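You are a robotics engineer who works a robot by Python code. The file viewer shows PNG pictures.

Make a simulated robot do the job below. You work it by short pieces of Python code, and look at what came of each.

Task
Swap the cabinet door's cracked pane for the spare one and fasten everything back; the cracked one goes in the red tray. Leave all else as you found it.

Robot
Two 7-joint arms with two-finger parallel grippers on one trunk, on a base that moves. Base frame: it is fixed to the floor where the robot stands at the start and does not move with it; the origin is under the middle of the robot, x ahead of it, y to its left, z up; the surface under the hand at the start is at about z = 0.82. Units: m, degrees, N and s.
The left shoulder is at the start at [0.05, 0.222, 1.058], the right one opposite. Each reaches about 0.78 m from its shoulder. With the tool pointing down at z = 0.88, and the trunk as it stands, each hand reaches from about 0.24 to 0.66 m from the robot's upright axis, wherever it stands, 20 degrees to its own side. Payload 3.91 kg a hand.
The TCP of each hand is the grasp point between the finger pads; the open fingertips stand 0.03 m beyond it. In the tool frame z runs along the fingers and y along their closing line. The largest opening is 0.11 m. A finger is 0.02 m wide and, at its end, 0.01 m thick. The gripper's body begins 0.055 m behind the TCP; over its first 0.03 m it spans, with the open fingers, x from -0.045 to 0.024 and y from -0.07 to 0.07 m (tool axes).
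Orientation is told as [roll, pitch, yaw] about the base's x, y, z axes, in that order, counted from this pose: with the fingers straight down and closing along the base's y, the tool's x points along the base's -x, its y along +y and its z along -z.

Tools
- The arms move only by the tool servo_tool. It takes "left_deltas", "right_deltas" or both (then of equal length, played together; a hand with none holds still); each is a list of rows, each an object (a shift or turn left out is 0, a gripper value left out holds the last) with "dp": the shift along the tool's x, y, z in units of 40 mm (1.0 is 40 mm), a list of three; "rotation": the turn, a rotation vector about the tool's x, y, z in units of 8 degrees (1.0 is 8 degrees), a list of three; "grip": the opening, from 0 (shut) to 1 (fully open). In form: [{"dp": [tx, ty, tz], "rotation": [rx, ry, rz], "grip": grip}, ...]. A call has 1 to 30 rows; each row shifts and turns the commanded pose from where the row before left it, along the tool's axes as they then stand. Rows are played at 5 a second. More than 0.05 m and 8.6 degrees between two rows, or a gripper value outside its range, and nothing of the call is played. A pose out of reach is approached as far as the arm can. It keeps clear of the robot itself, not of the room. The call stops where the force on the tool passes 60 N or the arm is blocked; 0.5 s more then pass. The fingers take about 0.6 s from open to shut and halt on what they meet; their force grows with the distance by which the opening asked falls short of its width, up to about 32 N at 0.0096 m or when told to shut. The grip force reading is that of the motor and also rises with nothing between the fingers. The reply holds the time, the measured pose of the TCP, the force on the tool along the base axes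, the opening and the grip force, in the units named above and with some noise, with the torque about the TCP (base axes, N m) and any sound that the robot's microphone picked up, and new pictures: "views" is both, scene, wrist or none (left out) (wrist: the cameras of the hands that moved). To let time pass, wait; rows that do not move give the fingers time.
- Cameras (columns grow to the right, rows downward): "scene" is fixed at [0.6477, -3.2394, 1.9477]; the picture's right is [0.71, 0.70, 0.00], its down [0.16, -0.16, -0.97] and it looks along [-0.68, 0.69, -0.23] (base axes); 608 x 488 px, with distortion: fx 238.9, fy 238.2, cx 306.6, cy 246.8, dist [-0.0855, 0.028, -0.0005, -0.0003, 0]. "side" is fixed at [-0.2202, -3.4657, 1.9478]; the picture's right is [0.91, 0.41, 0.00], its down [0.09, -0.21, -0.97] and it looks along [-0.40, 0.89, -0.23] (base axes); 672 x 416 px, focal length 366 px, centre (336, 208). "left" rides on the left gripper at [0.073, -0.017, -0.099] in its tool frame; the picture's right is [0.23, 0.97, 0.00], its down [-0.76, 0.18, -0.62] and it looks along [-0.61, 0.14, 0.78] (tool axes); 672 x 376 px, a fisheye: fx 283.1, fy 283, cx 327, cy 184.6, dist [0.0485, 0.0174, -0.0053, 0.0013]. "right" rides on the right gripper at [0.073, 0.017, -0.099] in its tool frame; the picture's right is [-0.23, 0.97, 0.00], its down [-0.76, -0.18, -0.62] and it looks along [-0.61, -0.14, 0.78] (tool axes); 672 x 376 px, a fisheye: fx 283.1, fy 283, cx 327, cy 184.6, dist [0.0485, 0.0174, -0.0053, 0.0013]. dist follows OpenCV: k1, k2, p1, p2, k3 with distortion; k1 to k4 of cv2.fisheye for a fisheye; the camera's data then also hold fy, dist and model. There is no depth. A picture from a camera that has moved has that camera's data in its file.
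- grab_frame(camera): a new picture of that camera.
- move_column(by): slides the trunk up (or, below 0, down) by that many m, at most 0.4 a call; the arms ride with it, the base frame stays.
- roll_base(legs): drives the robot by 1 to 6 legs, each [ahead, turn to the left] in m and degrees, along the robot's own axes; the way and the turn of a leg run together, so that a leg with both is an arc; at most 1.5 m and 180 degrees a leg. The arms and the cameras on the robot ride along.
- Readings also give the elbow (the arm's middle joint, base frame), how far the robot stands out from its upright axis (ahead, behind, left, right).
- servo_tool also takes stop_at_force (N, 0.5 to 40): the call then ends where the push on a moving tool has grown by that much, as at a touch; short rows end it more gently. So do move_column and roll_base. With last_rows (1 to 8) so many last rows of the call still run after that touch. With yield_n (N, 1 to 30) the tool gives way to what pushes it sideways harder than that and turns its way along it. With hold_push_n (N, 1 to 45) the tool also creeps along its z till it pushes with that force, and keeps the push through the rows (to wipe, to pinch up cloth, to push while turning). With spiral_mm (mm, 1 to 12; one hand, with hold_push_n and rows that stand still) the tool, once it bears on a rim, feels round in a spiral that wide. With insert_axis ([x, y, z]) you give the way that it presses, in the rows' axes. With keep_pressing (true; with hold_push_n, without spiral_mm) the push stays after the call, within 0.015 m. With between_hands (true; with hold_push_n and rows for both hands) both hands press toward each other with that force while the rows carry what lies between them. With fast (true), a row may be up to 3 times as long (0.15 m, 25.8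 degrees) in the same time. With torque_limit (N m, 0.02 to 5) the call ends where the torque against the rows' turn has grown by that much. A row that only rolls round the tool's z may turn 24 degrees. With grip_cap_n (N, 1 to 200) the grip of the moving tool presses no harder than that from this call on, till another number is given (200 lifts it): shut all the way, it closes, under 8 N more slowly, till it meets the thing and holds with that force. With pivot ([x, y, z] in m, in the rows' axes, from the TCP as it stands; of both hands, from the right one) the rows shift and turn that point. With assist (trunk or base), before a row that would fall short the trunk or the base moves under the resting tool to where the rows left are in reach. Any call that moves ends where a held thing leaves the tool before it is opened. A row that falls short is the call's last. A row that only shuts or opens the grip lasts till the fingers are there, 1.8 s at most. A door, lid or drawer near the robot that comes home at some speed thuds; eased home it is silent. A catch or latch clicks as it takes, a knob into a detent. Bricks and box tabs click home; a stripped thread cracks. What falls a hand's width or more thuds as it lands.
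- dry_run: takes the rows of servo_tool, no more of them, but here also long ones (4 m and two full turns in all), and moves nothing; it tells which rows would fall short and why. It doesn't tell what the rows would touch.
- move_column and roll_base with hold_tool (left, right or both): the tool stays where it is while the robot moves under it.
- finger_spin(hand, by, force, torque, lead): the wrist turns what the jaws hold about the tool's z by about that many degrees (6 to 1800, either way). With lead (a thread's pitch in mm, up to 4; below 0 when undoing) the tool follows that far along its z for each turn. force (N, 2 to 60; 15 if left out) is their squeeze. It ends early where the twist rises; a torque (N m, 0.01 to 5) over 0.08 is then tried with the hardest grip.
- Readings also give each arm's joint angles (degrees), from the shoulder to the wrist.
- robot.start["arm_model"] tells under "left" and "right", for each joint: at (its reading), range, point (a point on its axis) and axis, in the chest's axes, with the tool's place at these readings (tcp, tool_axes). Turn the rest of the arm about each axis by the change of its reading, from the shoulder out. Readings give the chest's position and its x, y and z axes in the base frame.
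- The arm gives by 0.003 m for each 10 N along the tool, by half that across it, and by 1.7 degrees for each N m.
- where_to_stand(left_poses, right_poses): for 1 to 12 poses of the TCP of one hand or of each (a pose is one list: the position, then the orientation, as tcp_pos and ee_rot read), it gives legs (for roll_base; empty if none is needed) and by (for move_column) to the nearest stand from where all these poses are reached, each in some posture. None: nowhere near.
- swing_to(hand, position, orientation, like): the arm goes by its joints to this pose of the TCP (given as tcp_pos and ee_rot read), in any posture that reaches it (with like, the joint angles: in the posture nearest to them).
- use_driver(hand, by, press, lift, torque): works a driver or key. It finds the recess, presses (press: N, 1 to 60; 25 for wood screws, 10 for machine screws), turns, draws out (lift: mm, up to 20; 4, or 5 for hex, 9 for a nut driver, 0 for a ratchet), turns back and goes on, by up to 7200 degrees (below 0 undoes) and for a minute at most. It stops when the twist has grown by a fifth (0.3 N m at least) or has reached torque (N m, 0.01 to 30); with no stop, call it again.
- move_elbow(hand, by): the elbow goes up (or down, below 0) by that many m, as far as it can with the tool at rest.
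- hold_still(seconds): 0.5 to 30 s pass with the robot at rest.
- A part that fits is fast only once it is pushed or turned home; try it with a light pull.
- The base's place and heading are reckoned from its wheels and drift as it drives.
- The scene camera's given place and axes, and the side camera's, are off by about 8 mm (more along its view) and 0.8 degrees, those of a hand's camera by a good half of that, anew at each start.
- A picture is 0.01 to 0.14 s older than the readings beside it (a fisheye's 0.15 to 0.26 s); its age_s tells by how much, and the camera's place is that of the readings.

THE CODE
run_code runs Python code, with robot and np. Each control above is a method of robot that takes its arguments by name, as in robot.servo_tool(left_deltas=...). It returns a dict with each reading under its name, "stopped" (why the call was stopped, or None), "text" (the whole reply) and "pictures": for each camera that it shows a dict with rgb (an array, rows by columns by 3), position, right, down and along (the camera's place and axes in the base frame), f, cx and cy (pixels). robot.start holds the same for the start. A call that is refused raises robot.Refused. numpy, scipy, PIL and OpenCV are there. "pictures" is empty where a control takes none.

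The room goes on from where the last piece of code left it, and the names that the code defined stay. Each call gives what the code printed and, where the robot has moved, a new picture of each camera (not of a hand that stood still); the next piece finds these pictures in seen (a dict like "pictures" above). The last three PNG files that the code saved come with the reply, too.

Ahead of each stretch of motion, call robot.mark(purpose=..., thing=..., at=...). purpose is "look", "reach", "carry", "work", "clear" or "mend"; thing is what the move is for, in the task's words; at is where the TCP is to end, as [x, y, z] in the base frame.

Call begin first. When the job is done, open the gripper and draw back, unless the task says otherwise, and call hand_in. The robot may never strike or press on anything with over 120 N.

Request:
begin()

```text
The code runs in /workdir/runs/start0.
time: 0.0
left_tcp_pos: [0.3049, 0.326, 1.0368]
left_ee_rot: [0.0, 0.0, 0.1]
left_contact_force: [-0.2, 0.3, -1.2]
left_torque: [0.04, -0.03, 0.02]
left_gripper_width: 0.1101
left_grasp_force: 0.1
left_joint angles: [0.8, 116.4, 21.6, 121.2, 123.9, -93.6, 37.3]
left_elbow: [0.0677, 0.4867, 1.1963]
right_tcp_pos: [0.3989, 0.0604, 1.0549]
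right_ee_rot: [0.0, 0.0, -0.1]
right_contact_force: [-0.1, -0.8, -0.5]
right_torque: [-0.04, 0.01, -0.01]
right_gripper_width: 0.1101
right_grasp_force: 0.0
right_joint angles: [124.8, 1.2, -99.0, 75.9, -54.4, 91.4, -107.6]
right_elbow: [0.2963, -0.2079, 1.2254]
trunk travel left (down, up): [-0.3, 0.182]
robot x, y, heading: [-0.0036, 0.0008, -0.3]
stands out: [0.444, 0.293, 0.559, 0.293]
chest position: [-0.0006, -0.0016, 1.0578]
chest axes: [[1.0, 0.0, 0.0], [0.0, 1.0, 0.0], [0.0, 0.0, 1.0]]
at 0 s; pictures: scene, right, left, side
```

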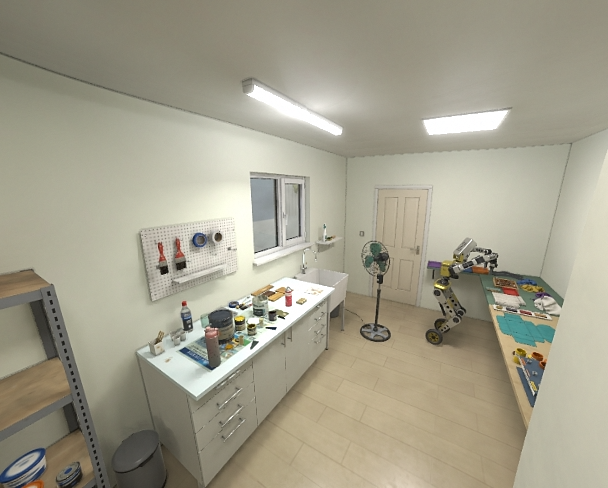

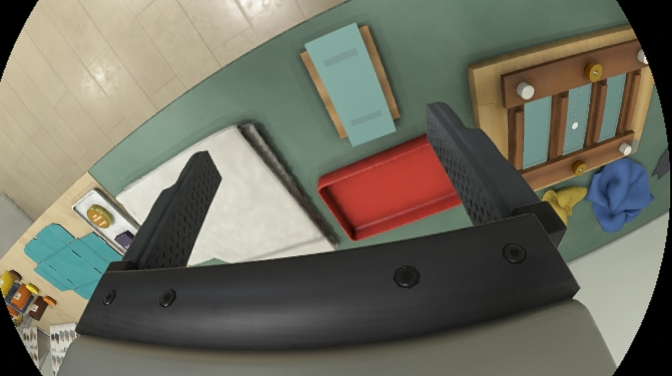

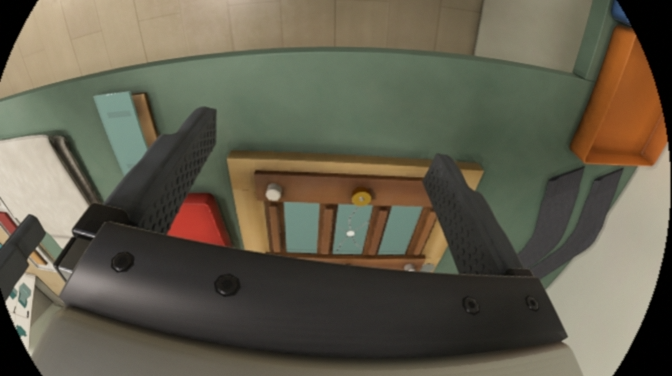

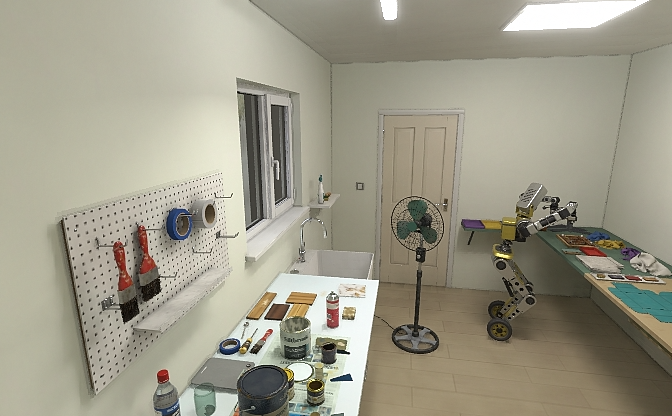

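```python
import cv2, os
from PIL import Image
print(robot.start.keys())
P=robot.start['pictures']
for k,v in P.items():
    print(k,{a:(b if a!='rgb' else b.shape) for a,b in v.items()})
def up(rgb,box,s,name):
    x0,y0,x1,y1=box
    im=Image.fromarray(rgb[y0:y1,x0:x1]).resize(((x1-x0)*s,(y1-y0)*s),Image.BICUBIC)
    im.save(name)
up(P['right']['rgb'],(440,0,672,240),5,'a.png')
up(P['left']['rgb'],(210,130,500,300),4,'b.png')
up(P['side']['rgb'],(480,160,672,330),6,'c.png')
print(robot.start['arm_model'])
```

```text
dict_keys(['stopped', 'text', 'time', 'left_tcp_pos', 'left_ee_rot', 'left_contact_force', 'left_torque', 'left_gripper_width', 'left_grasp_force', 'left_joint angles', 'left_elbow', 'right_tcp_pos', 'right_ee_rot', 'right_contact_force', 'right_torque', 'right_gripper_width', 'right_grasp_force', 'right_joint angles', 'right_elbow', 'trunk travel left (down, up)', 'robot x, y, heading', 'stands out', 'chest position', 'chest axes', 'pictures', 'arm_model'])
scene {'position': array([ 0.6477, -3.2394,  1.9477]), 'right': array([0.7111, 0.7031, 0.    ]), 'down': array([ 0.1613, -0.1631, -0.9733]), 'along': array([-0.6844,  0.6921, -0.2294]), 'f': 238.9, 'cx': 306.6, 'cy': 246.8, 'fy': 238.2, 'dist': array([-0.0855,  0.028 , -0.0005, -0.0003,  0.    ]), 'model': 'radial', 'age_s': 0.094, 'rgb': (488, 608, 3)}
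right {'position': array([0.3273, 0.0764, 1.1515]), 'right': array([0.2267, 0.974 , 0.0016]), 'down': array([ 0.7609, -0.1781,  0.624 ]), 'along': array([ 0.6081, -0.1403, -0.7814]), 'f': 283.1, 'cx': 327.0, 'cy': 184.6, 'fy': 283.0, 'dist': array([ 0.0485,  0.0174, -0.0053,  0.0013]), 'model': 'fisheye', 'age_s': 0.196, 'rgb': (376, 672, 3)}
left {'position': array([0.231 , 0.3089, 1.1359]), 'right': array([-2.292e-01,  9.734e-01, -6.000e-04]), 'down': array([0.7608, 0.1795, 0.6236]), 'along': array([ 0.6071,  0.1425, -0.7817]), 'f': 283.1, 'cx': 327.0, 'cy': 184.6, 'fy': 283.0, 'dist': array([ 0.0485,  0.0174, -0.0053,  0.0013]), 'model': 'fisheye', 'age_s': 0.248, 'rgb': (376, 672, 3)}
side {'position': array([-0.2202, -3.4657,  1.9478]), 'right': array([0.9137, 0.4065, 0.    ]), 'down': array([ 0.093 , -0.209 , -0.9735]), 'along': array([-0.3957,  0.8895, -0.2287]), 'f': 366.5, 'cx': 336.0, 'cy': 208.0, 'age_s': 0.057, 'rgb': (416, 672, 3)}
{'left': {'at': [0.79, 116.36, 21.59, 121.2, 123.93, -93.6, 37.31], 'range': [[-66.0, 170.0], [-23.0, 147.0], [-147.0, 147.0], [2.0, 144.0], [-164.0, 164.0], [-115.0, 115.0], [-172.0, 172.0]], 'point': [[0.05, 0.1578, 0.0], [0.05, 0.2222, 0.0], [0.0495, 0.3022, 0.0396], [0.0667, 0.4856, 0.139], [0.1494, 0.4436, 0.1559], [0.305, 0.3253, 0.1683], [0.305, 0.3253, 0.1133]], 'axis': [[0.0, -1.0, 0.0], [0.9999, 0.0, 0.0138], [0.0061, -0.896, -0.444], [0.3795, 0.4129, -0.828], [-0.7945, 0.604, -0.063], [-0.6052, -0.7961, -0.0002], [-0.0003, 0.0, 1.0]], 'slides': [False, False, False, False, False, False, False], 'tcp': [0.305, 0.3253, -0.0217], 'tool_axes': [[-1.0, -0.0012, -0.0003], [-0.0012, 1.0, 0.0], [0.0003, 0.0, -1.0]]}, 'right': {'at': [124.79, 1.17, -98.98, 75.94, -54.42, 91.44, -107.57], 'range': [[-66.0, 170.0], [-23.0, 147.0],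 [-147.0, 147.0], [2.0, 144.0], [-164.0, 164.0], [-115.0, 115.0], [-172.0, 172.0]], 'point': [[0.05, -0.1578, 0.0], [0.05, -0.2222, 0.0], [0.1233, -0.2241, 0.0509], [0.2965, -0.2086, 0.1674], [0.3397, -0.1259, 0.1814], [0.3988, 0.0607, 0.1864], [0.3989, 0.0607, 0.1314]], 'axis': [[0.0, -1.0, 0.0], [0.5705, 0.0, -0.8213], [0.8211, -0.0204, 0.5704], [-0.5609, 0.156, 0.813], [0.3019, 0.953, 0.0254], [-0.9533, 0.302, -0.0001], [0.0001, 0.0002, -1.0]], 'slides': [False, False, False, False, False, False, False], 'tcp': [0.3989, 0.0607, -0.0036], 'tool_axes': [[-1.0, 0.0002, -0.0001], [0.0002, 1.0, 0.0002], [0.0001, 0.0002, -1.0]]}}
at 0 s; pictures: a.png, b.png, c.png
```

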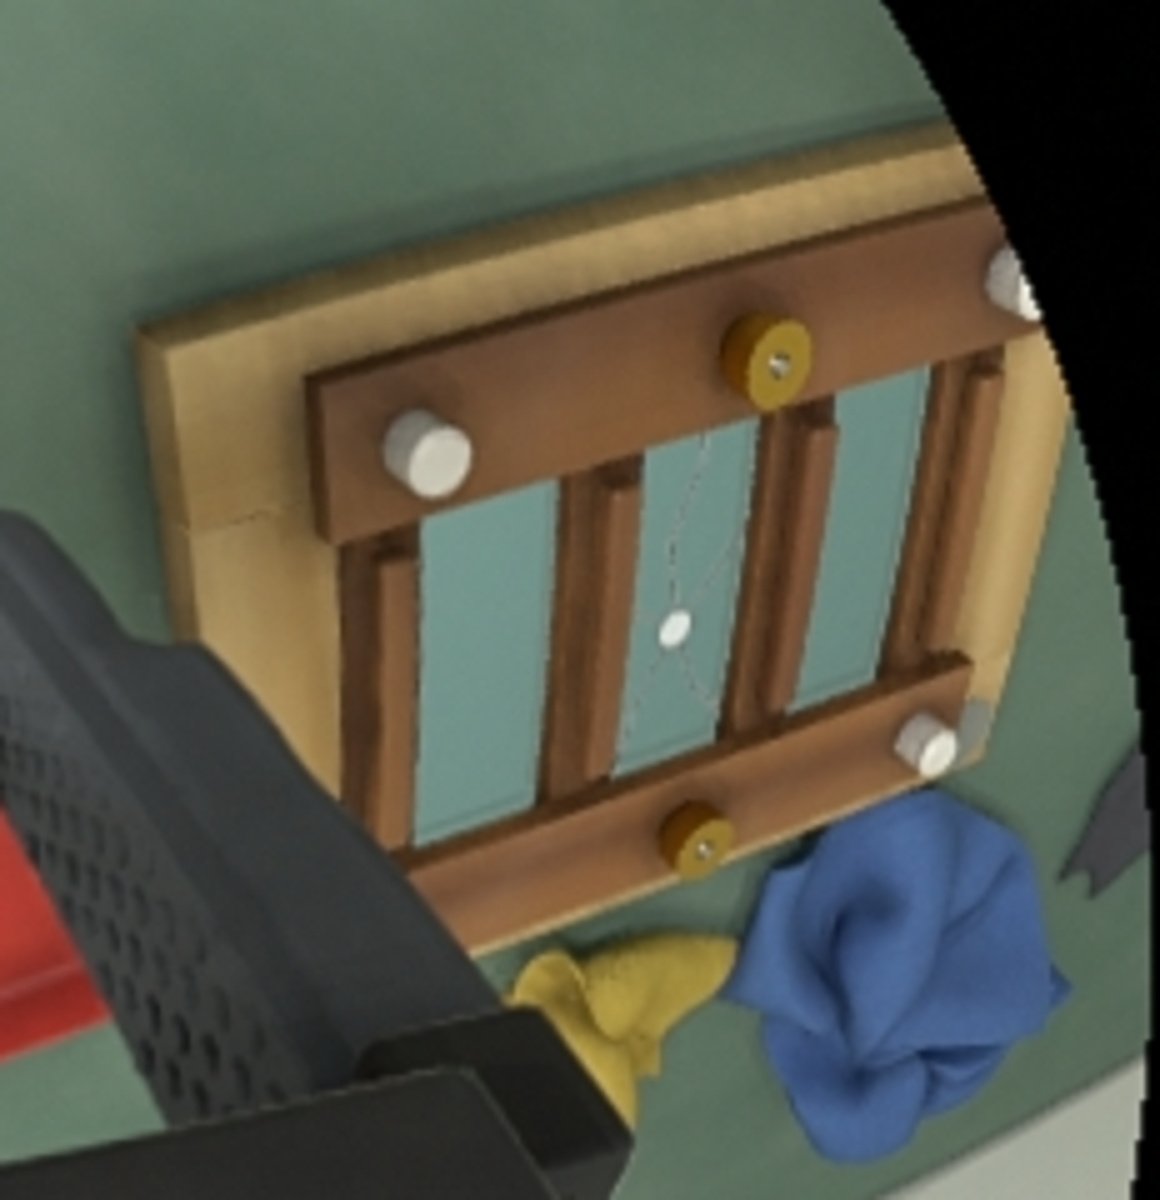

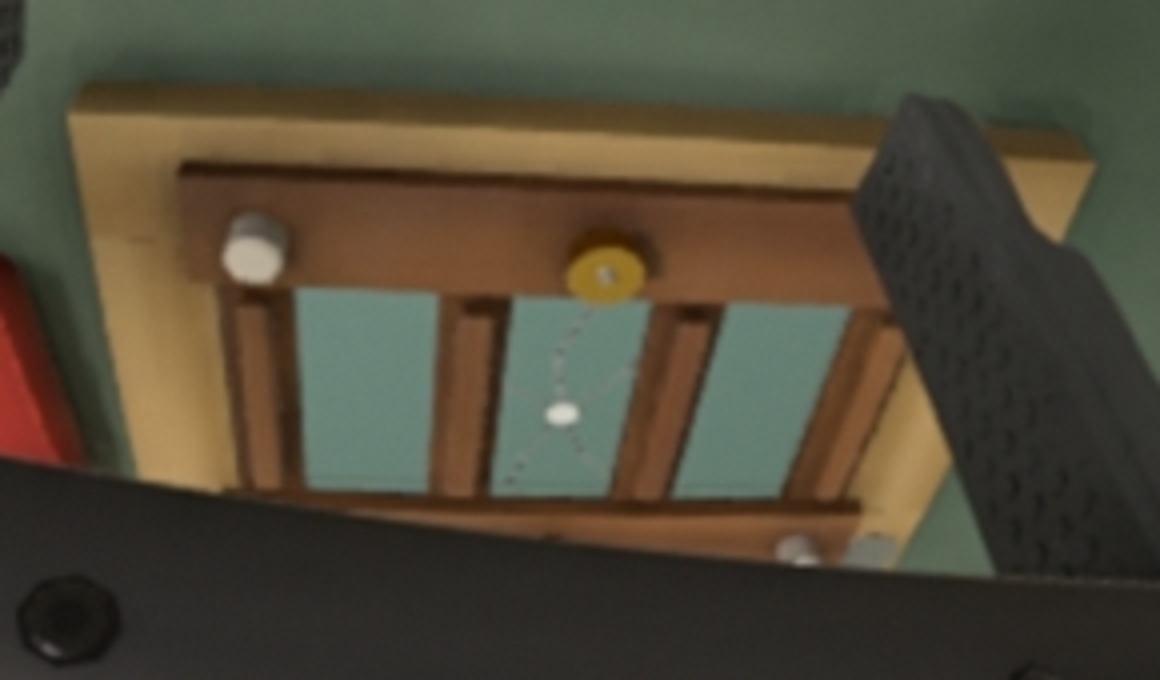

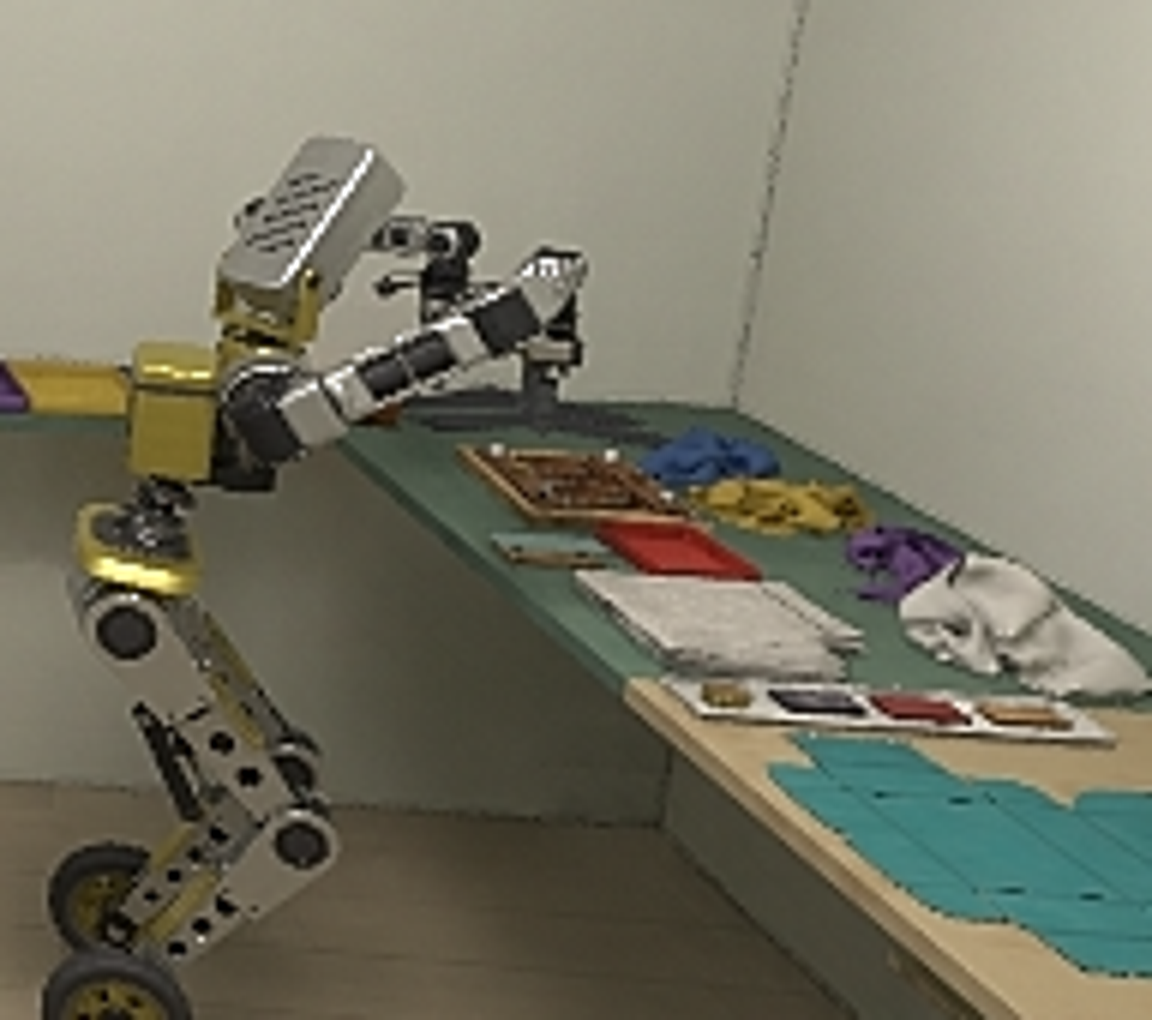

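```python
from scipy.spatial.transform import Rotation as Rot
def K(p): return np.array([[p['f'],0,p['cx']],[0,p.get('fy',p['f']),p['cy']],[0,0,1.]])
def Rc(p): return np.array([p['right'],p['down'],p['along']]).T
def ray(p,u,v):
    if p.get('model')=='fisheye':
        xd=(u-p['cx'])/p['f']; yd=(v-p['cy'])/p['fy']; td=np.hypot(xd,yd); k=p['dist']; t=td
        for _ in range(20): t=td/(1+k[0]*t**2+k[1]*t**4+k[2]*t**6+k[3]*t**8)
        d=np.array([np.sin(t)*xd/td,np.sin(t)*yd/td,np.cos(t)])
    elif p.get('model')=='radial':
        q=cv2.undistortPoints(np.array([[[u,v]]],float),K(p),np.array(p['dist']))[0,0]; d=np.array([q[0],q[1],1.])
    else: d=np.array([(u-p['cx'])/p['f'],(v-p['cy'])/p['f'],1.])
    d=Rc(p)@d
    return d/np.linalg.norm(d)
def proj(p,X):
    X=np.asarray(X,float); c=(X-p['position'])@Rc(p)
    if p.get('model')=='fisheye':
        r=np.hypot(c[...,0],c[...,1])+1e-12; t=np.arctan2(r,c[...,2]); k=p['dist']
        td=t*(1+k[0]*t**2+k[1]*t**4+k[2]*t**6+k[3]*t**8)
        return np.stack([p['cx']+p['f']*td*c[...,0]/r,p['cy']+p['fy']*td*c[...,1]/r],-1)
    x=c[...,0]/c[...,2]; y=c[...,1]/c[...,2]
    if p.get('model')=='radial':
        k=p['dist']; r2=x*x+y*y; s=1+k[0]*r2+k[1]*r2*r2
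        x,y=x*s+2*k[2]*x*y+k[3]*(r2+2*x*x),y*s+k[2]*(r2+2*y*y)+2*k[3]*x*y
    return np.stack([p['cx']+p['f']*x,p['cy']+p.get('fy',p['f'])*y],-1)
def onz(p,u,v,z):
    d=ray(p,u,v); return p['position']+d*(z-p['position'][2])/d[2]
def tri(obs):
    A=np.zeros((3,3)); b=np.zeros(3)
    for p,u,v in obs:
        d=ray(p,u,v); M=np.eye(3)-np.outer(d,d); A+=M; b+=M@p['position']
    X=np.linalg.solve(A,b)
    return X.round(4),[np.round(proj(p,X)-[u,v],1) for p,u,v in obs]
def ortho(p,z,xr,yr,res=0.0005,name=None,grid=0.02):
    # x up, y left
    xs=np.arange(xr[1],xr[0],-res); ys=np.arange(yr[1],yr[0],-res)
    X=np.stack([np.repeat(xs[:,None],len(ys),1),np.repeat(ys[None],len(xs),0),np.full((len(xs),len(ys)),z)],-1)
    uv=proj(p,X).astype(np.float32)
    im=cv2.remap(p['rgb'],uv[...,0],uv[...,1],cv2.INTER_CUBIC)
    if grid:
        for x in np.arange(np.ceil(xr[0]/grid)*grid,xr[1],grid):
            r=int(round((xr[1]-x)/res)); cv2.line(im,(0,r),(12,r),(255,255,0),1); cv2.putText(im,'%.2f'%x,(14,r+4),0,0.4,(255,255,0),1)
            for y in np.arange(np.ceil(yr[0]/grid)*grid,yr[1],grid):
                c=int(round((yr[1]-y)/res)); cv2.drawMarker(im,(c,r),(255,0,255),cv2.MARKER_CROSS,4,1)
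        for y in np.arange(np.ceil(yr[0]/grid)*grid,yr[1],grid):
            c=int(round((yr[1]-y)/res)); cv2.line(im,(c,0),(c,12),(255,255,0),1); cv2.putText(im,'%.2f'%y,(c-14,24),0,0.35,(255,255,0),1)
    if name: Image.fromarray(im).save(name)
    return im
def avg(cam,n=6):
    fr=[robot.grab_frame(camera=cam)['pictures'][cam] for _ in range(n)]
    p=dict(fr[-1]); p['rgb']=np.mean([f['rgb'] for f in fr],0).round().astype(np.uint8)
    for k in ('position','right','down','along'): p[k]=np.mean([f[k] for f in fr],0)
    return p
L0=avg('left'); R0=avg('right')
def rp(x,y): return (R0,440+(x+.5)/5-.5,(y+.5)/5-.5)
def lp(x,y): return (L0,210+(x+.5)/4-.5,130+(y+.5)/4-.5)
for n,a,b in [('knob1',(435,462),(253,260)),('nut1',(779,366),(606,274)),('chip',(675,629),(562,413)),('door corner top',(168,348),(70,113)),('bar corner',(325,385),(180,178)),('farbar corner',(970,665),(858,515))]:
    print(n,tri([rp(*a),lp(*b)]))
ortho(L0,0.845,(0.25,0.65),(0.0,0.62),name='a.png'); ortho(R0,0.845,(0.25,0.75),(-0.1,0.55),name='b.png')
```

```text
knob1 (array([0.4723, 0.2936, 0.8612]), [array([1.5, 2.4]), array([-0.5, -2.6])])
nut1 (array([0.4541, 0.4063, 0.8608]), [array([0.8, 1.2]), array([-0.2, -1.4])])
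chip (array([0.5537, 0.4224, 0.8299]), [array([1. , 1.5]), array([-0.3, -1.7])])
door corner top (array([0.4423, 0.2273, 0.8423]), [array([1.4, 2.2]), array([-0.5, -2.3])])
bar corner (array([0.4534, 0.2661, 0.8505]), [array([1.5, 2.3]), array([-0.5, -2.5])])
farbar corner (array([0.5777, 0.5664, 0.8445]), [array([0.8, 1.1]), array([-0.3, -1.3])])
at 0 s; pictures: a.png, b.png
```

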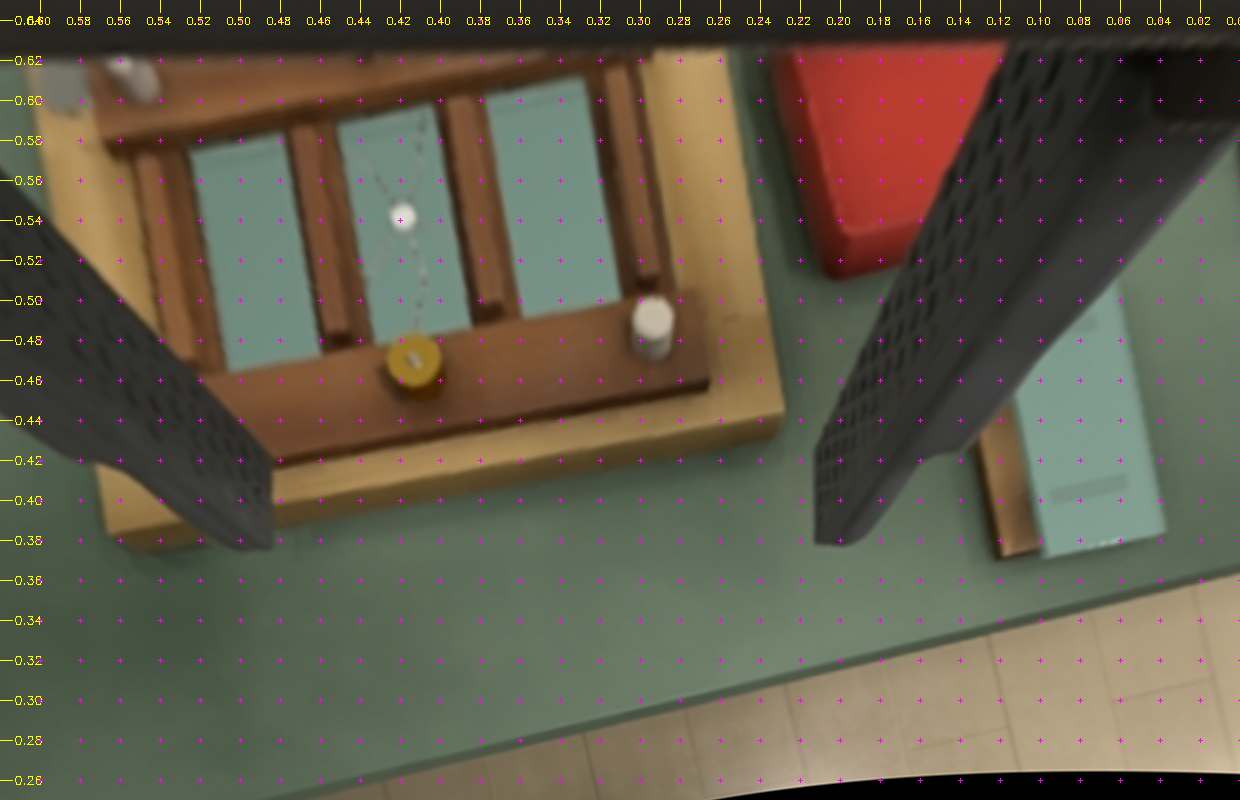

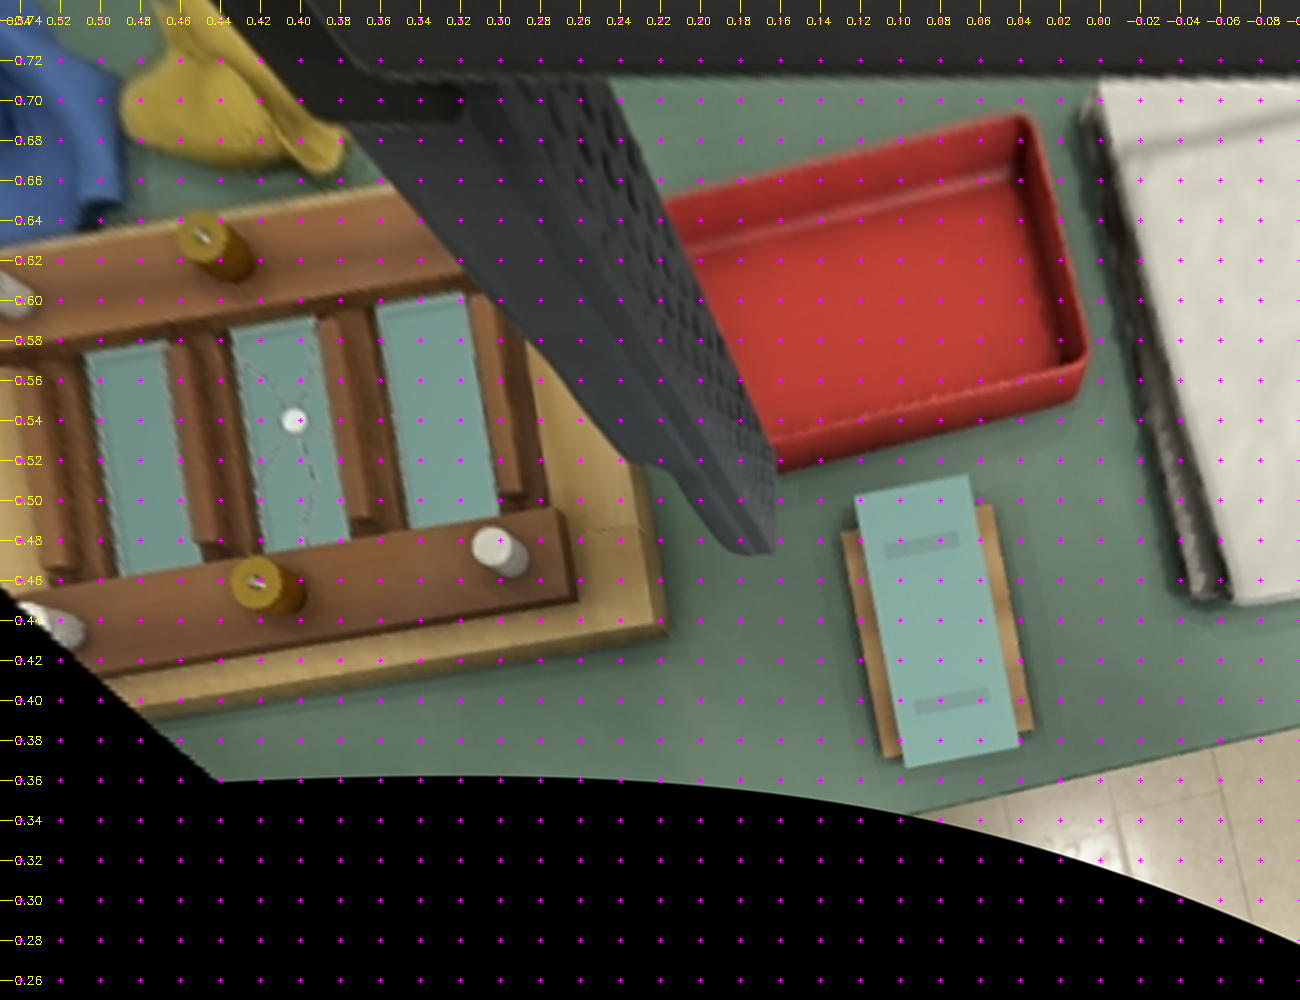

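```python
S0=avg('side',8); C0=avg('scene',8)
up(S0['rgb'],(440,160,672,380),5,'a.png')
up(C0['rgb'],(410,220,590,370),6,'b.png')
poses=[[0.454,0.406,0.885,0,0,10],[0.61,0.433,0.885,0,0,10],[0.61,0.433,0.98,0,0,10],[0.54,0.42,0.86,0,0,10],[0.6,0.12,0.87,0,0,100],[0.44,0.08,0.87,0,0,10],[0.585,0.55,0.885,0,0,10],[0.61,0.433,0.87,0,0,-80],[0.454,0.406,0.87,0,0,-80]]
for ps in (poses,poses[:2],poses[:4]):
    r=robot.where_to_stand(left_poses=ps); print(r['text'])
# table edge
for u,v in [(20,93),(150,64),(300,49),(450,55),(570,75)]:
    print(onz(L0,u,v,0.82).round(3))
for u,v in [(92,176),(200,92),(340,5)]:
    print(onz(R0,u,v,0.82).round(3))
print('other table',[onz(L0,u,v,0.82).round(3) for u,v in [(575,72),(592,2)]])
ortho(L0,0.82,(0.0,0.7),(0.0,1.1),res=0.001,name='c.png',grid=0.05)
```

```text
legs: [[0.0, 26.6], [0.1677, 0.0], [0.0, -26.6]]
by: 0.1
legs: [[0.15, 0.0]]
by: 0.0
legs: [[0.0, 26.6], [0.1677, 0.0], [0.0, -26.6]]
by: 0.0
[ 0.407 -0.152  0.82 ]
[0.344 0.115 0.82 ]
[0.3   0.295 0.82 ]
[0.26 0.46 0.82]
[0.217 0.642 0.82 ]
[ 0.469 -0.391  0.82 ]
[ 0.401 -0.107  0.82 ]
[0.347 0.087 0.82 ]
other table [array([0.21 , 0.648, 0.82 ]), array([0.119, 0.62 , 0.82 ])]
at 0 s; pictures: scene, side, a.png, b.png, c.png
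```

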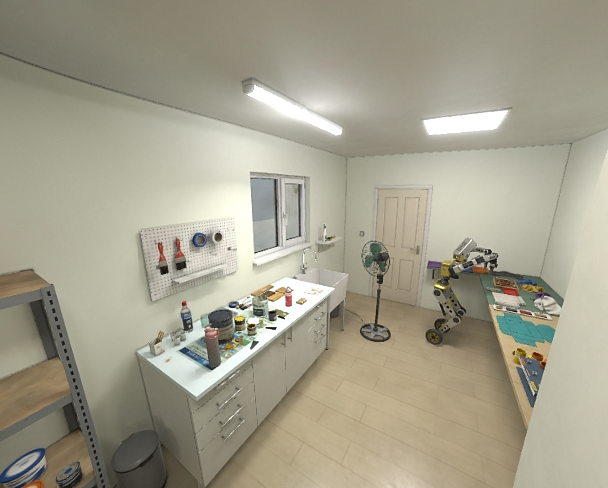

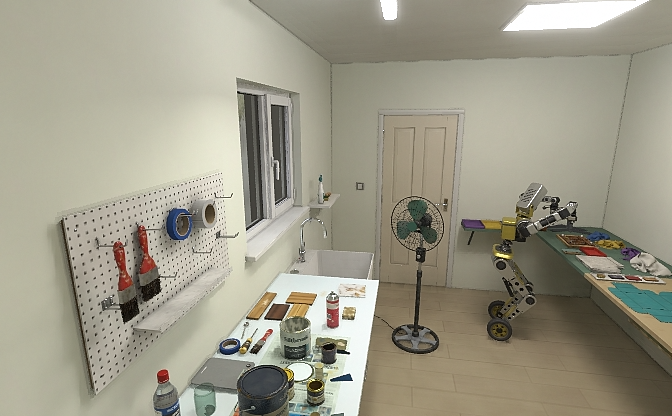

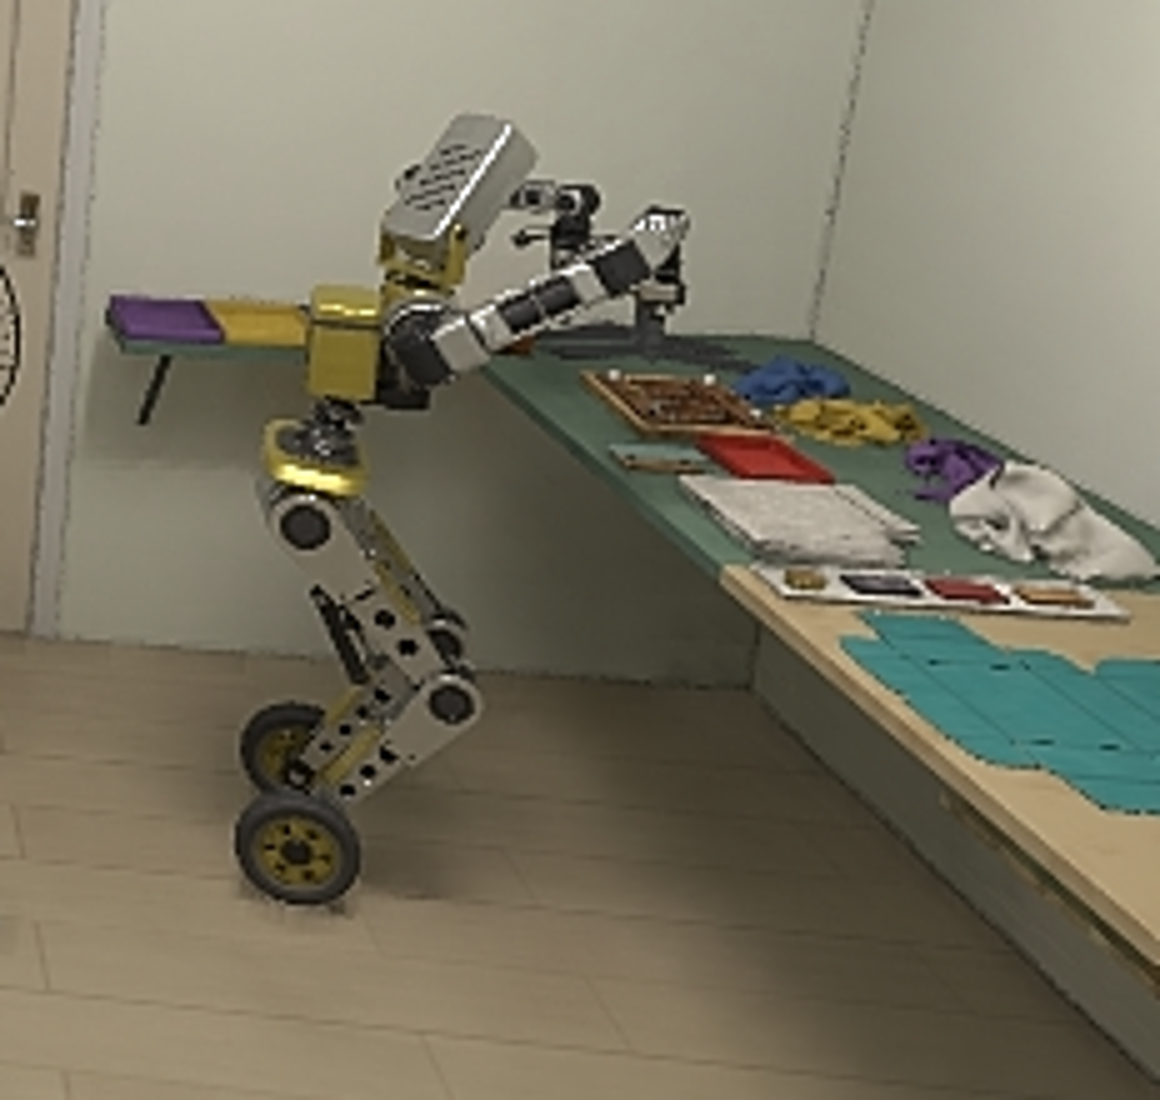

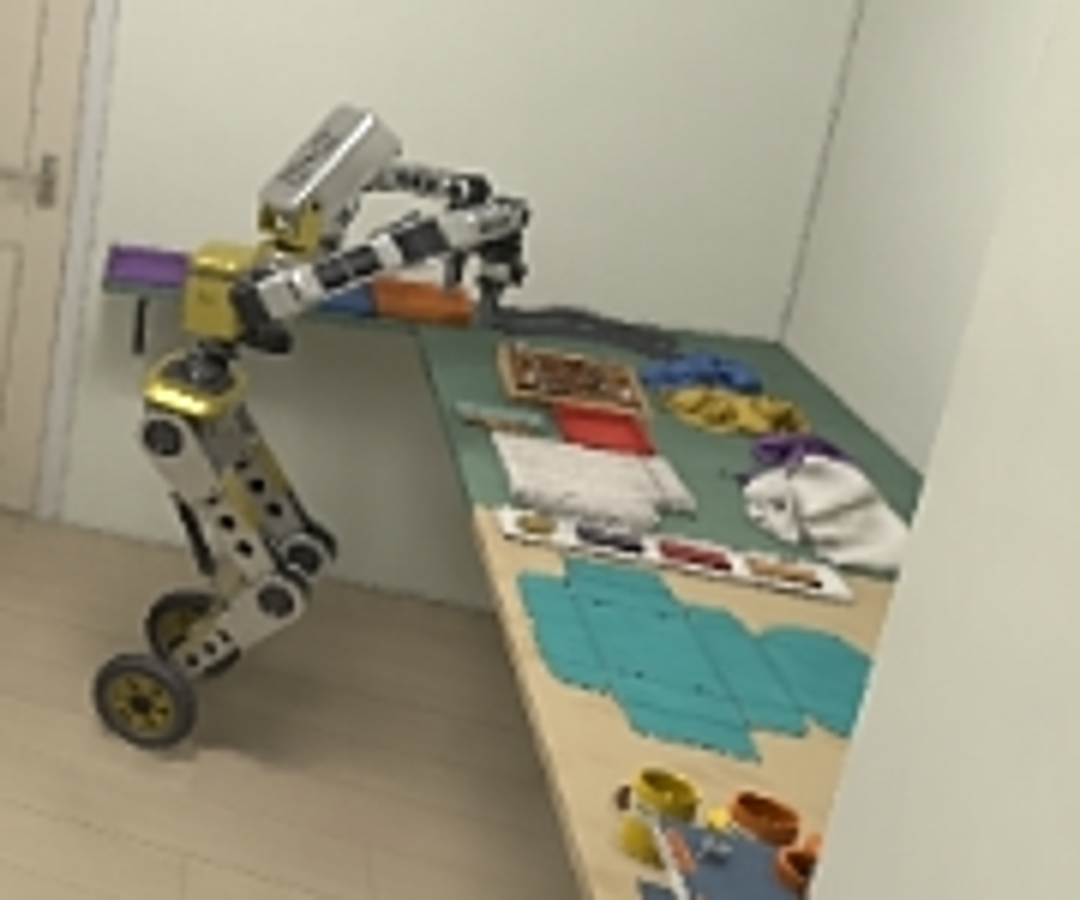

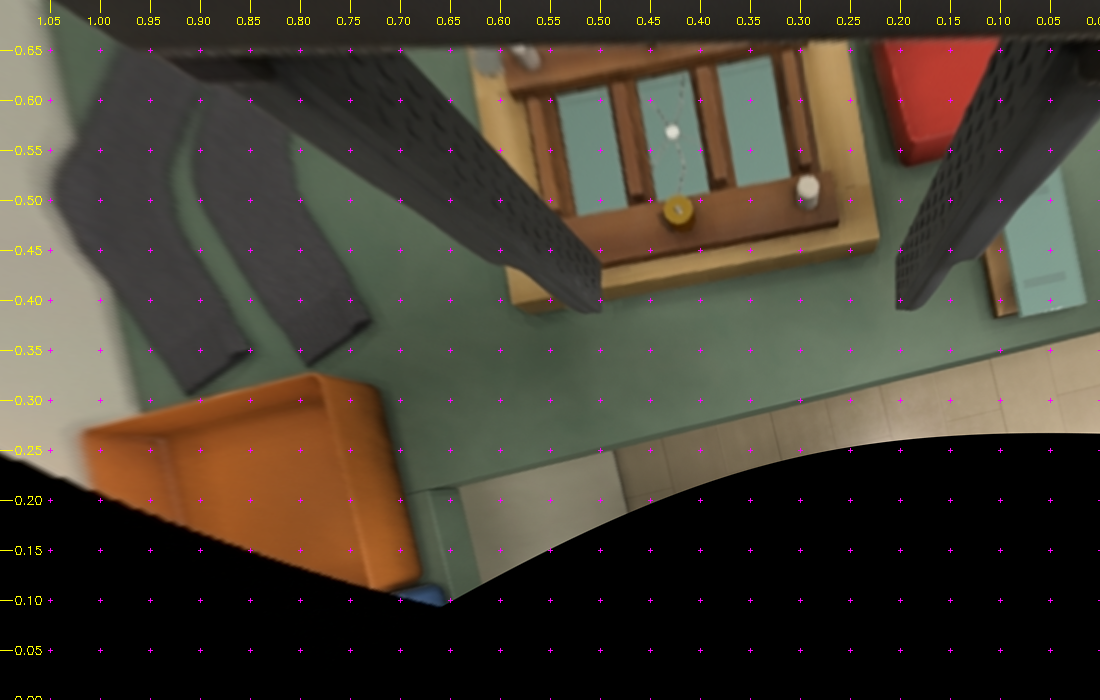

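```python
from scipy.optimize import least_squares
AM=robot.start['arm_model']
def fk(side,q):
    m=AM[side]; R=np.eye(3); t=np.zeros(3); el=None
    for i in range(7):
        a=np.array(m['axis'][i]); a=a/np.linalg.norm(a); p=np.array(m['point'][i])
        Ri=Rot.from_rotvec(a*np.radians(q[i]-m['at'][i])).as_matrix()
        if i==3: el=R@p+t
        t=t+R@(p-Ri@p); R=R@Ri
    return R@np.array(m['tcp'])+t, R@np.array(m['tool_axes']).T, el
R_down=np.diag([-1.,1,-1])
def Rtool(rpy): return Rot.from_euler('xyz',rpy,degrees=True).as_matrix()@R_down
def ik(side,p,rpy,chest,q0=None):
    m=AM[side]; lo=np.array(m['range'])[:,0]; hi=np.array(m['range'])[:,1]; q0=np.array(m['at'] if q0 is None else q0)
    Rt=Rtool(rpy)
    def f(q):
        t,R,_=fk(side,q)
        return np.r_[(t+chest-p)*1000,Rot.from_matrix(R@Rt.T).as_rotvec()*300,0.002*(q-q0)]
    s=least_squares(f,q0,bounds=(lo,hi))
    return s.x.round(0),np.abs(s.fun[:6]).max().round(1)
for d in (0.12,0.15):
    print(d)
    for p in poses+[[0.6,0.12,0.87,0,0,-77],[0.44,0.08,0.95,0,0,10],[0.35,0.45,0.85,0,0,10]]:
        print(p,*ik('left',np.array(p[:3]),p[3:],np.array([d,0,1.058])))
```

```text
0.12
[0.454, 0.406, 0.885, 0, 0, 10] [ -9.  89.  13. 117.  91. -94.  37.] 0.0
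[0.61, 0.433, 0.885, 0, 0, 10] [-51. 130.  27.  75. 123. -69.  16.] 0.0
[0.61, 0.433, 0.98, 0, 0, 10] [-42. 133.  28.  71. 126. -81.  14.] 0.0
[0.54, 0.42, 0.86, 0, 0, 10] [-39. 120.  19.  97. 112. -65.  27.] 0.0
[0.6, 0.12, 0.87, 0, 0, 100] [-66. 147.  59.  98. 108. -68. 157.] 21.6
[0.44, 0.08, 0.87, 0, 0, 10] [-66. 147.  67. 127. 101. -69.  98.] 12.0
[0.585, 0.55, 0.885, 0, 0, 10] [-54. 123.  25.  59. 125. -74.  -4.] 0.0
[0.61, 0.433, 0.87, 0, 0, -80] [-56. 127.  34.  75. 118. -70. -72.] 0.0
[0.454, 0.406, 0.87, 0, 0, -80] [-12.  89.  13. 117.  90. -91. -53.] 0.0
[0.6, 0.12, 0.87, 0, 0, -77] [-66. 147.  59.  98. 108. -68. -20.] 21.7
[0.44, 0.08, 0.95, 0, 0, 10] [-66. 147.  83. 123. 110. -84.  98.] 1.1
[0.35, 0.45, 0.85, 0, 0, 10] [ -40.   57.   55.  128.   75. -112.   21.] 0.0
0.15
[0.454, 0.406, 0.885, 0, 0, 10] [ -20.   77.   31.  123.   86. -105.   37.] 0.0
[0.61, 0.433, 0.885, 0, 0, 10] [-45. 126.  24.  84. 119. -68.  19.] 0.0
[0.61, 0.433, 0.98, 0, 0, 10] [-35. 128.  25.  80. 123. -81.  17.] 0.0
[0.54, 0.42, 0.86, 0, 0, 10] [-31. 114.  14. 104. 106. -68.  30.] 0.0
[0.6, 0.12, 0.87, 0, 0, 100] [-66. 147.  60. 103. 107. -69. 162.] 13.1
[0.44, 0.08, 0.87, 0, 0, 10] [-66. 147.  68. 133.  99. -69. 104.] 11.1
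[0.585, 0.55, 0.885, 0, 0, 10] [-44. 118.  20.  69. 119. -73.  -0.] 0.0
[0.61, 0.433, 0.87, 0, 0, -80] [-50. 122.  30.  84. 114. -69. -69.] 0.0
[0.454, 0.406, 0.87, 0, 0, -80] [ -24.   77.   31.  123.   84. -102.  -53.] 0.0
[0.6, 0.12, 0.87, 0, 0, -77] [-66. 147.  60. 103. 107. -69. -15.] 13.1
[0.44, 0.08, 0.95, 0, 0, 10] [-65. 147.  84. 128. 111. -84. 103.] 0.0
[0.35, 0.45, 0.85, 0, 0, 10] [ -44.   51.   61.  132.   75. -114.   17.] 0.0
at 0 s; pictures: none, as the robot has not moved
```

```python
def rows_between(poses, grips=None):
    rows=[]
    for i in range(1,len(poses)):
        p0,R0_=poses[i-1]; p1,R1=poses[i]
        r={'dp':(R0_.T@(p1-p0)/0.04).tolist(),'rotation':(np.degrees(Rot.from_matrix(R0_.T@R1).as_rotvec())/8).tolist()}
        if grips is not None and grips[i-1] is not None: r['grip']=float(grips[i-1])
        rows.append(r)
    return rows
def arc_end(d,a):
    t=np.radians(a)
    return (np.array([d,0,0]) if abs(a)<1e-6 else np.array([d*np.sin(t)/t,d*(1-np.cos(t))/t,0]))
job=[[0.454,0.406,0.95,10],[0.454,0.406,0.885,10],[0.36,0.42,0.85,10],[0.61,0.433,0.95,10],[0.61,0.433,0.885,10],[0.61,0.433,0.87,-80],[0.454,0.406,0.87,-80],[0.35,0.40,0.85,-80],[0.585,0.55,0.885,10],[0.43,0.52,0.885,10],[0.54,0.42,0.86,10],[0.54,0.42,0.95,10],[0.6,0.12,0.92,-77],[0.6,0.12,0.86,-77],[0.44,0.08,0.95,10],[0.44,0.08,0.86,10],[0.54,0.42,0.93,10]]
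st=robot.start
for d,a,h in [(0.12,0,0),(0.12,-12,0),(0.12,-20,0),(0.09,-20,0),(0.09,-12,0),(0.12,-12,0.06),(0.09,-15,0.06)]:
    o=arc_end(d,a)+[0,0,h]; Rz=Rot.from_euler('z',-a,degrees=True).as_matrix()
    ps=[(np.array(st['left_tcp_pos']),Rtool(st['left_ee_rot']))]+[(Rz@(np.array(j[:3])-o),Rtool([0,0,j[3]-a])) for j in job]
    try:
        r=robot.dry_run(left_deltas=rows_between(ps)); print(d,a,h,r['text'])
    except Exception as e: print(d,a,h,e)
```

```text
0.12 0 0 left hand would fall short: row 15, 16, 17 (row 15: the arm would meet the other arm; short by 0.165 m and 76.0 degrees; another posture of the arm reaches the last pose; with assist the robot looks for a place from which the rows are in reach)
0.12 -12 0 every row is in reach
0.12 -20 0 left hand would fall short: row 8, 17 (row 8: joint 2 at its end (1 is at the shoulder); short by 0.013 m and 0.0 degrees; another posture of the arm reaches the last pose; with assist the robot looks for a place from which the rows are in reach)
0.09 -20 0 every row is in reach
0.09 -12 0 every row is in reach
0.12 -12 0.06 every row is in reach
0.09 -15 0.06 every row is in reach
at 0 s; pictures: scene, side
```

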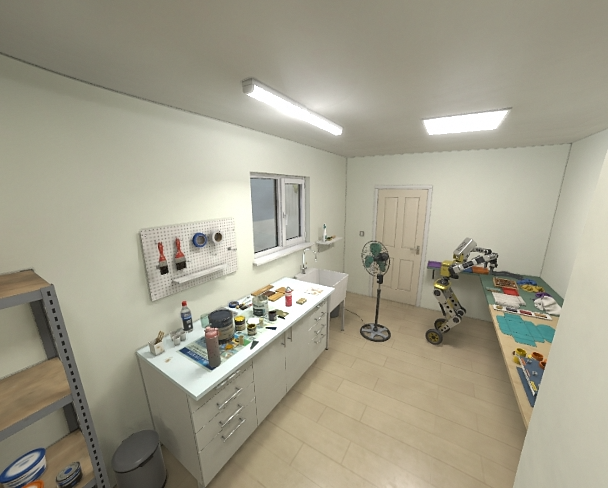

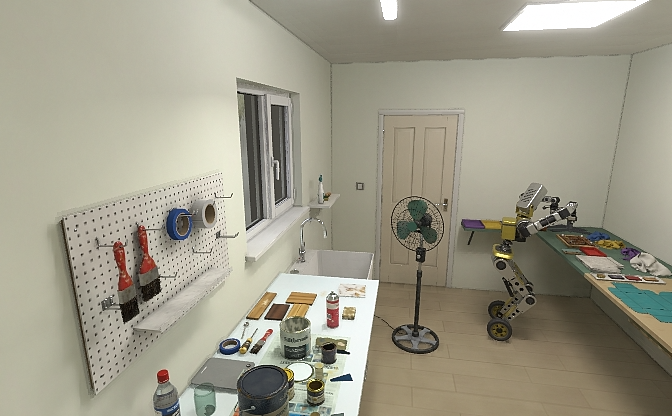

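```python
def sp(x,y): return (S0,440+(x+.5)/5-.5,160+(y+.5)/5-.5)
def cp(x,y): return (C0,410+(x+.5)/6-.5,220+(y+.5)/6-.5)
def ony(o,y):
    p,u,v=o; d=ray(p,u,v); return (p['position']+d*(y-p['position'][1])/d[1]).round(3)
for n,a,b in [('hip',(305,525),(162,435)),('knee',(452,705),(277,600)),('wheel',(296,850),(141,705)),('wheelL',(290,750),(186,632))]:
    print(n,tri([sp(*a),cp(*b)]),ony(sp(*a),-0.18))
for n,a,y in [('pelvis front',(368,462),0.0),('left thigh',(372,505),0.12),('left thigh2',(400,555),0.12),('left knee',(468,640),0.12),('chest front',(430,400),-0.1)]:
    print(n,ony(sp(*a),y))
print('table corner',ony(sp(722,568),-0.39))
```

```text
hip (array([-0.1235, -0.0561,  0.6922]), [array([0.1, 1.3]), array([ 0.1, -0.9])]) [-0.129 -0.18   0.75 ]
knee (array([ 0.1453, -0.036 ,  0.3871]), [array([0.1, 1.4]), array([ 0.1, -0.9])]) [ 0.128 -0.18   0.465]
wheel (array([-0.0776, -0.0665,  0.0539]), [array([0.2, 2. ]), array([ 0.1, -1.3])]) [-0.086 -0.18   0.136]
wheelL (array([-0.0934,  0.3262,  0.0574]), [array([0.1, 1.8]), array([ 0.1, -1.3])]) [-0.113 -0.18   0.327]
pelvis front [-0.033  0.     0.819]
left thigh [-0.012  0.12   0.698]
left thigh2 [0.044 0.12  0.608]
left knee [0.172 0.12  0.463]
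chest front [ 0.044 -0.1    0.975]
table corner [ 0.432 -0.39   0.851]
at 0 s; pictures: none, as the robot has not moved
```

```python
robot.mark(purpose='reach',thing="the cabinet door's near thumb nut",at=[0.48,0.237,1.037])
r=robot.roll_base(legs=[[0.11,-13]]); print(r['text']); last=r
L1=avg('left'); R1=avg('right')
ortho(L1,0.845,(0.33,0.72),(0.0,0.62),name='a.png')
up(L1['rgb'],(330,20,672,300),4,'b.png')
```

```text
time: 1.6
left_tcp_pos: [0.4801, 0.2355, 1.0366]
left_ee_rot: [0.0, 0.1, -13.1]
left_contact_force: [0.2, 0.0, 0.4]
left_torque: [-0.01, -0.04, 0.0]
left_gripper_width: 0.1101
left_grasp_force: 0.2
left_joint angles: [0.7, 116.3, 21.6, 121.2, 123.9, -93.6, 37.3]
left_elbow: [0.2862, 0.4468, 1.1977]
right_tcp_pos: [0.5114, -0.0441, 1.0548]
right_ee_rot: [0.0, 0.0, -13.2]
right_contact_force: [-0.4, -0.5, 0.0]
right_torque: [0.01, -0.05, 0.02]
right_gripper_width: 0.1101
right_grasp_force: 0.0
right_joint angles: [124.7, 1.1, -99.0, 75.9, -54.5, 91.5, -107.6]
right_elbow: [0.3503, -0.2826, 1.226]
trunk travel left (down, up): [-0.3, 0.182]
robot x, y, heading: [0.1106, -0.0128, -12.9]
stands out: [0.444, 0.293, 0.559, 0.293]
chest position: [0.109, -0.0127, 1.0569]
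chest axes: [[0.9737, -0.2278, 0.0001], [0.2278, 0.9737, 0.0001], [-0.0001, -0.0001, 1.0]]
at 2 s; pictures: scene, right, left, side, a.png, b.png
```

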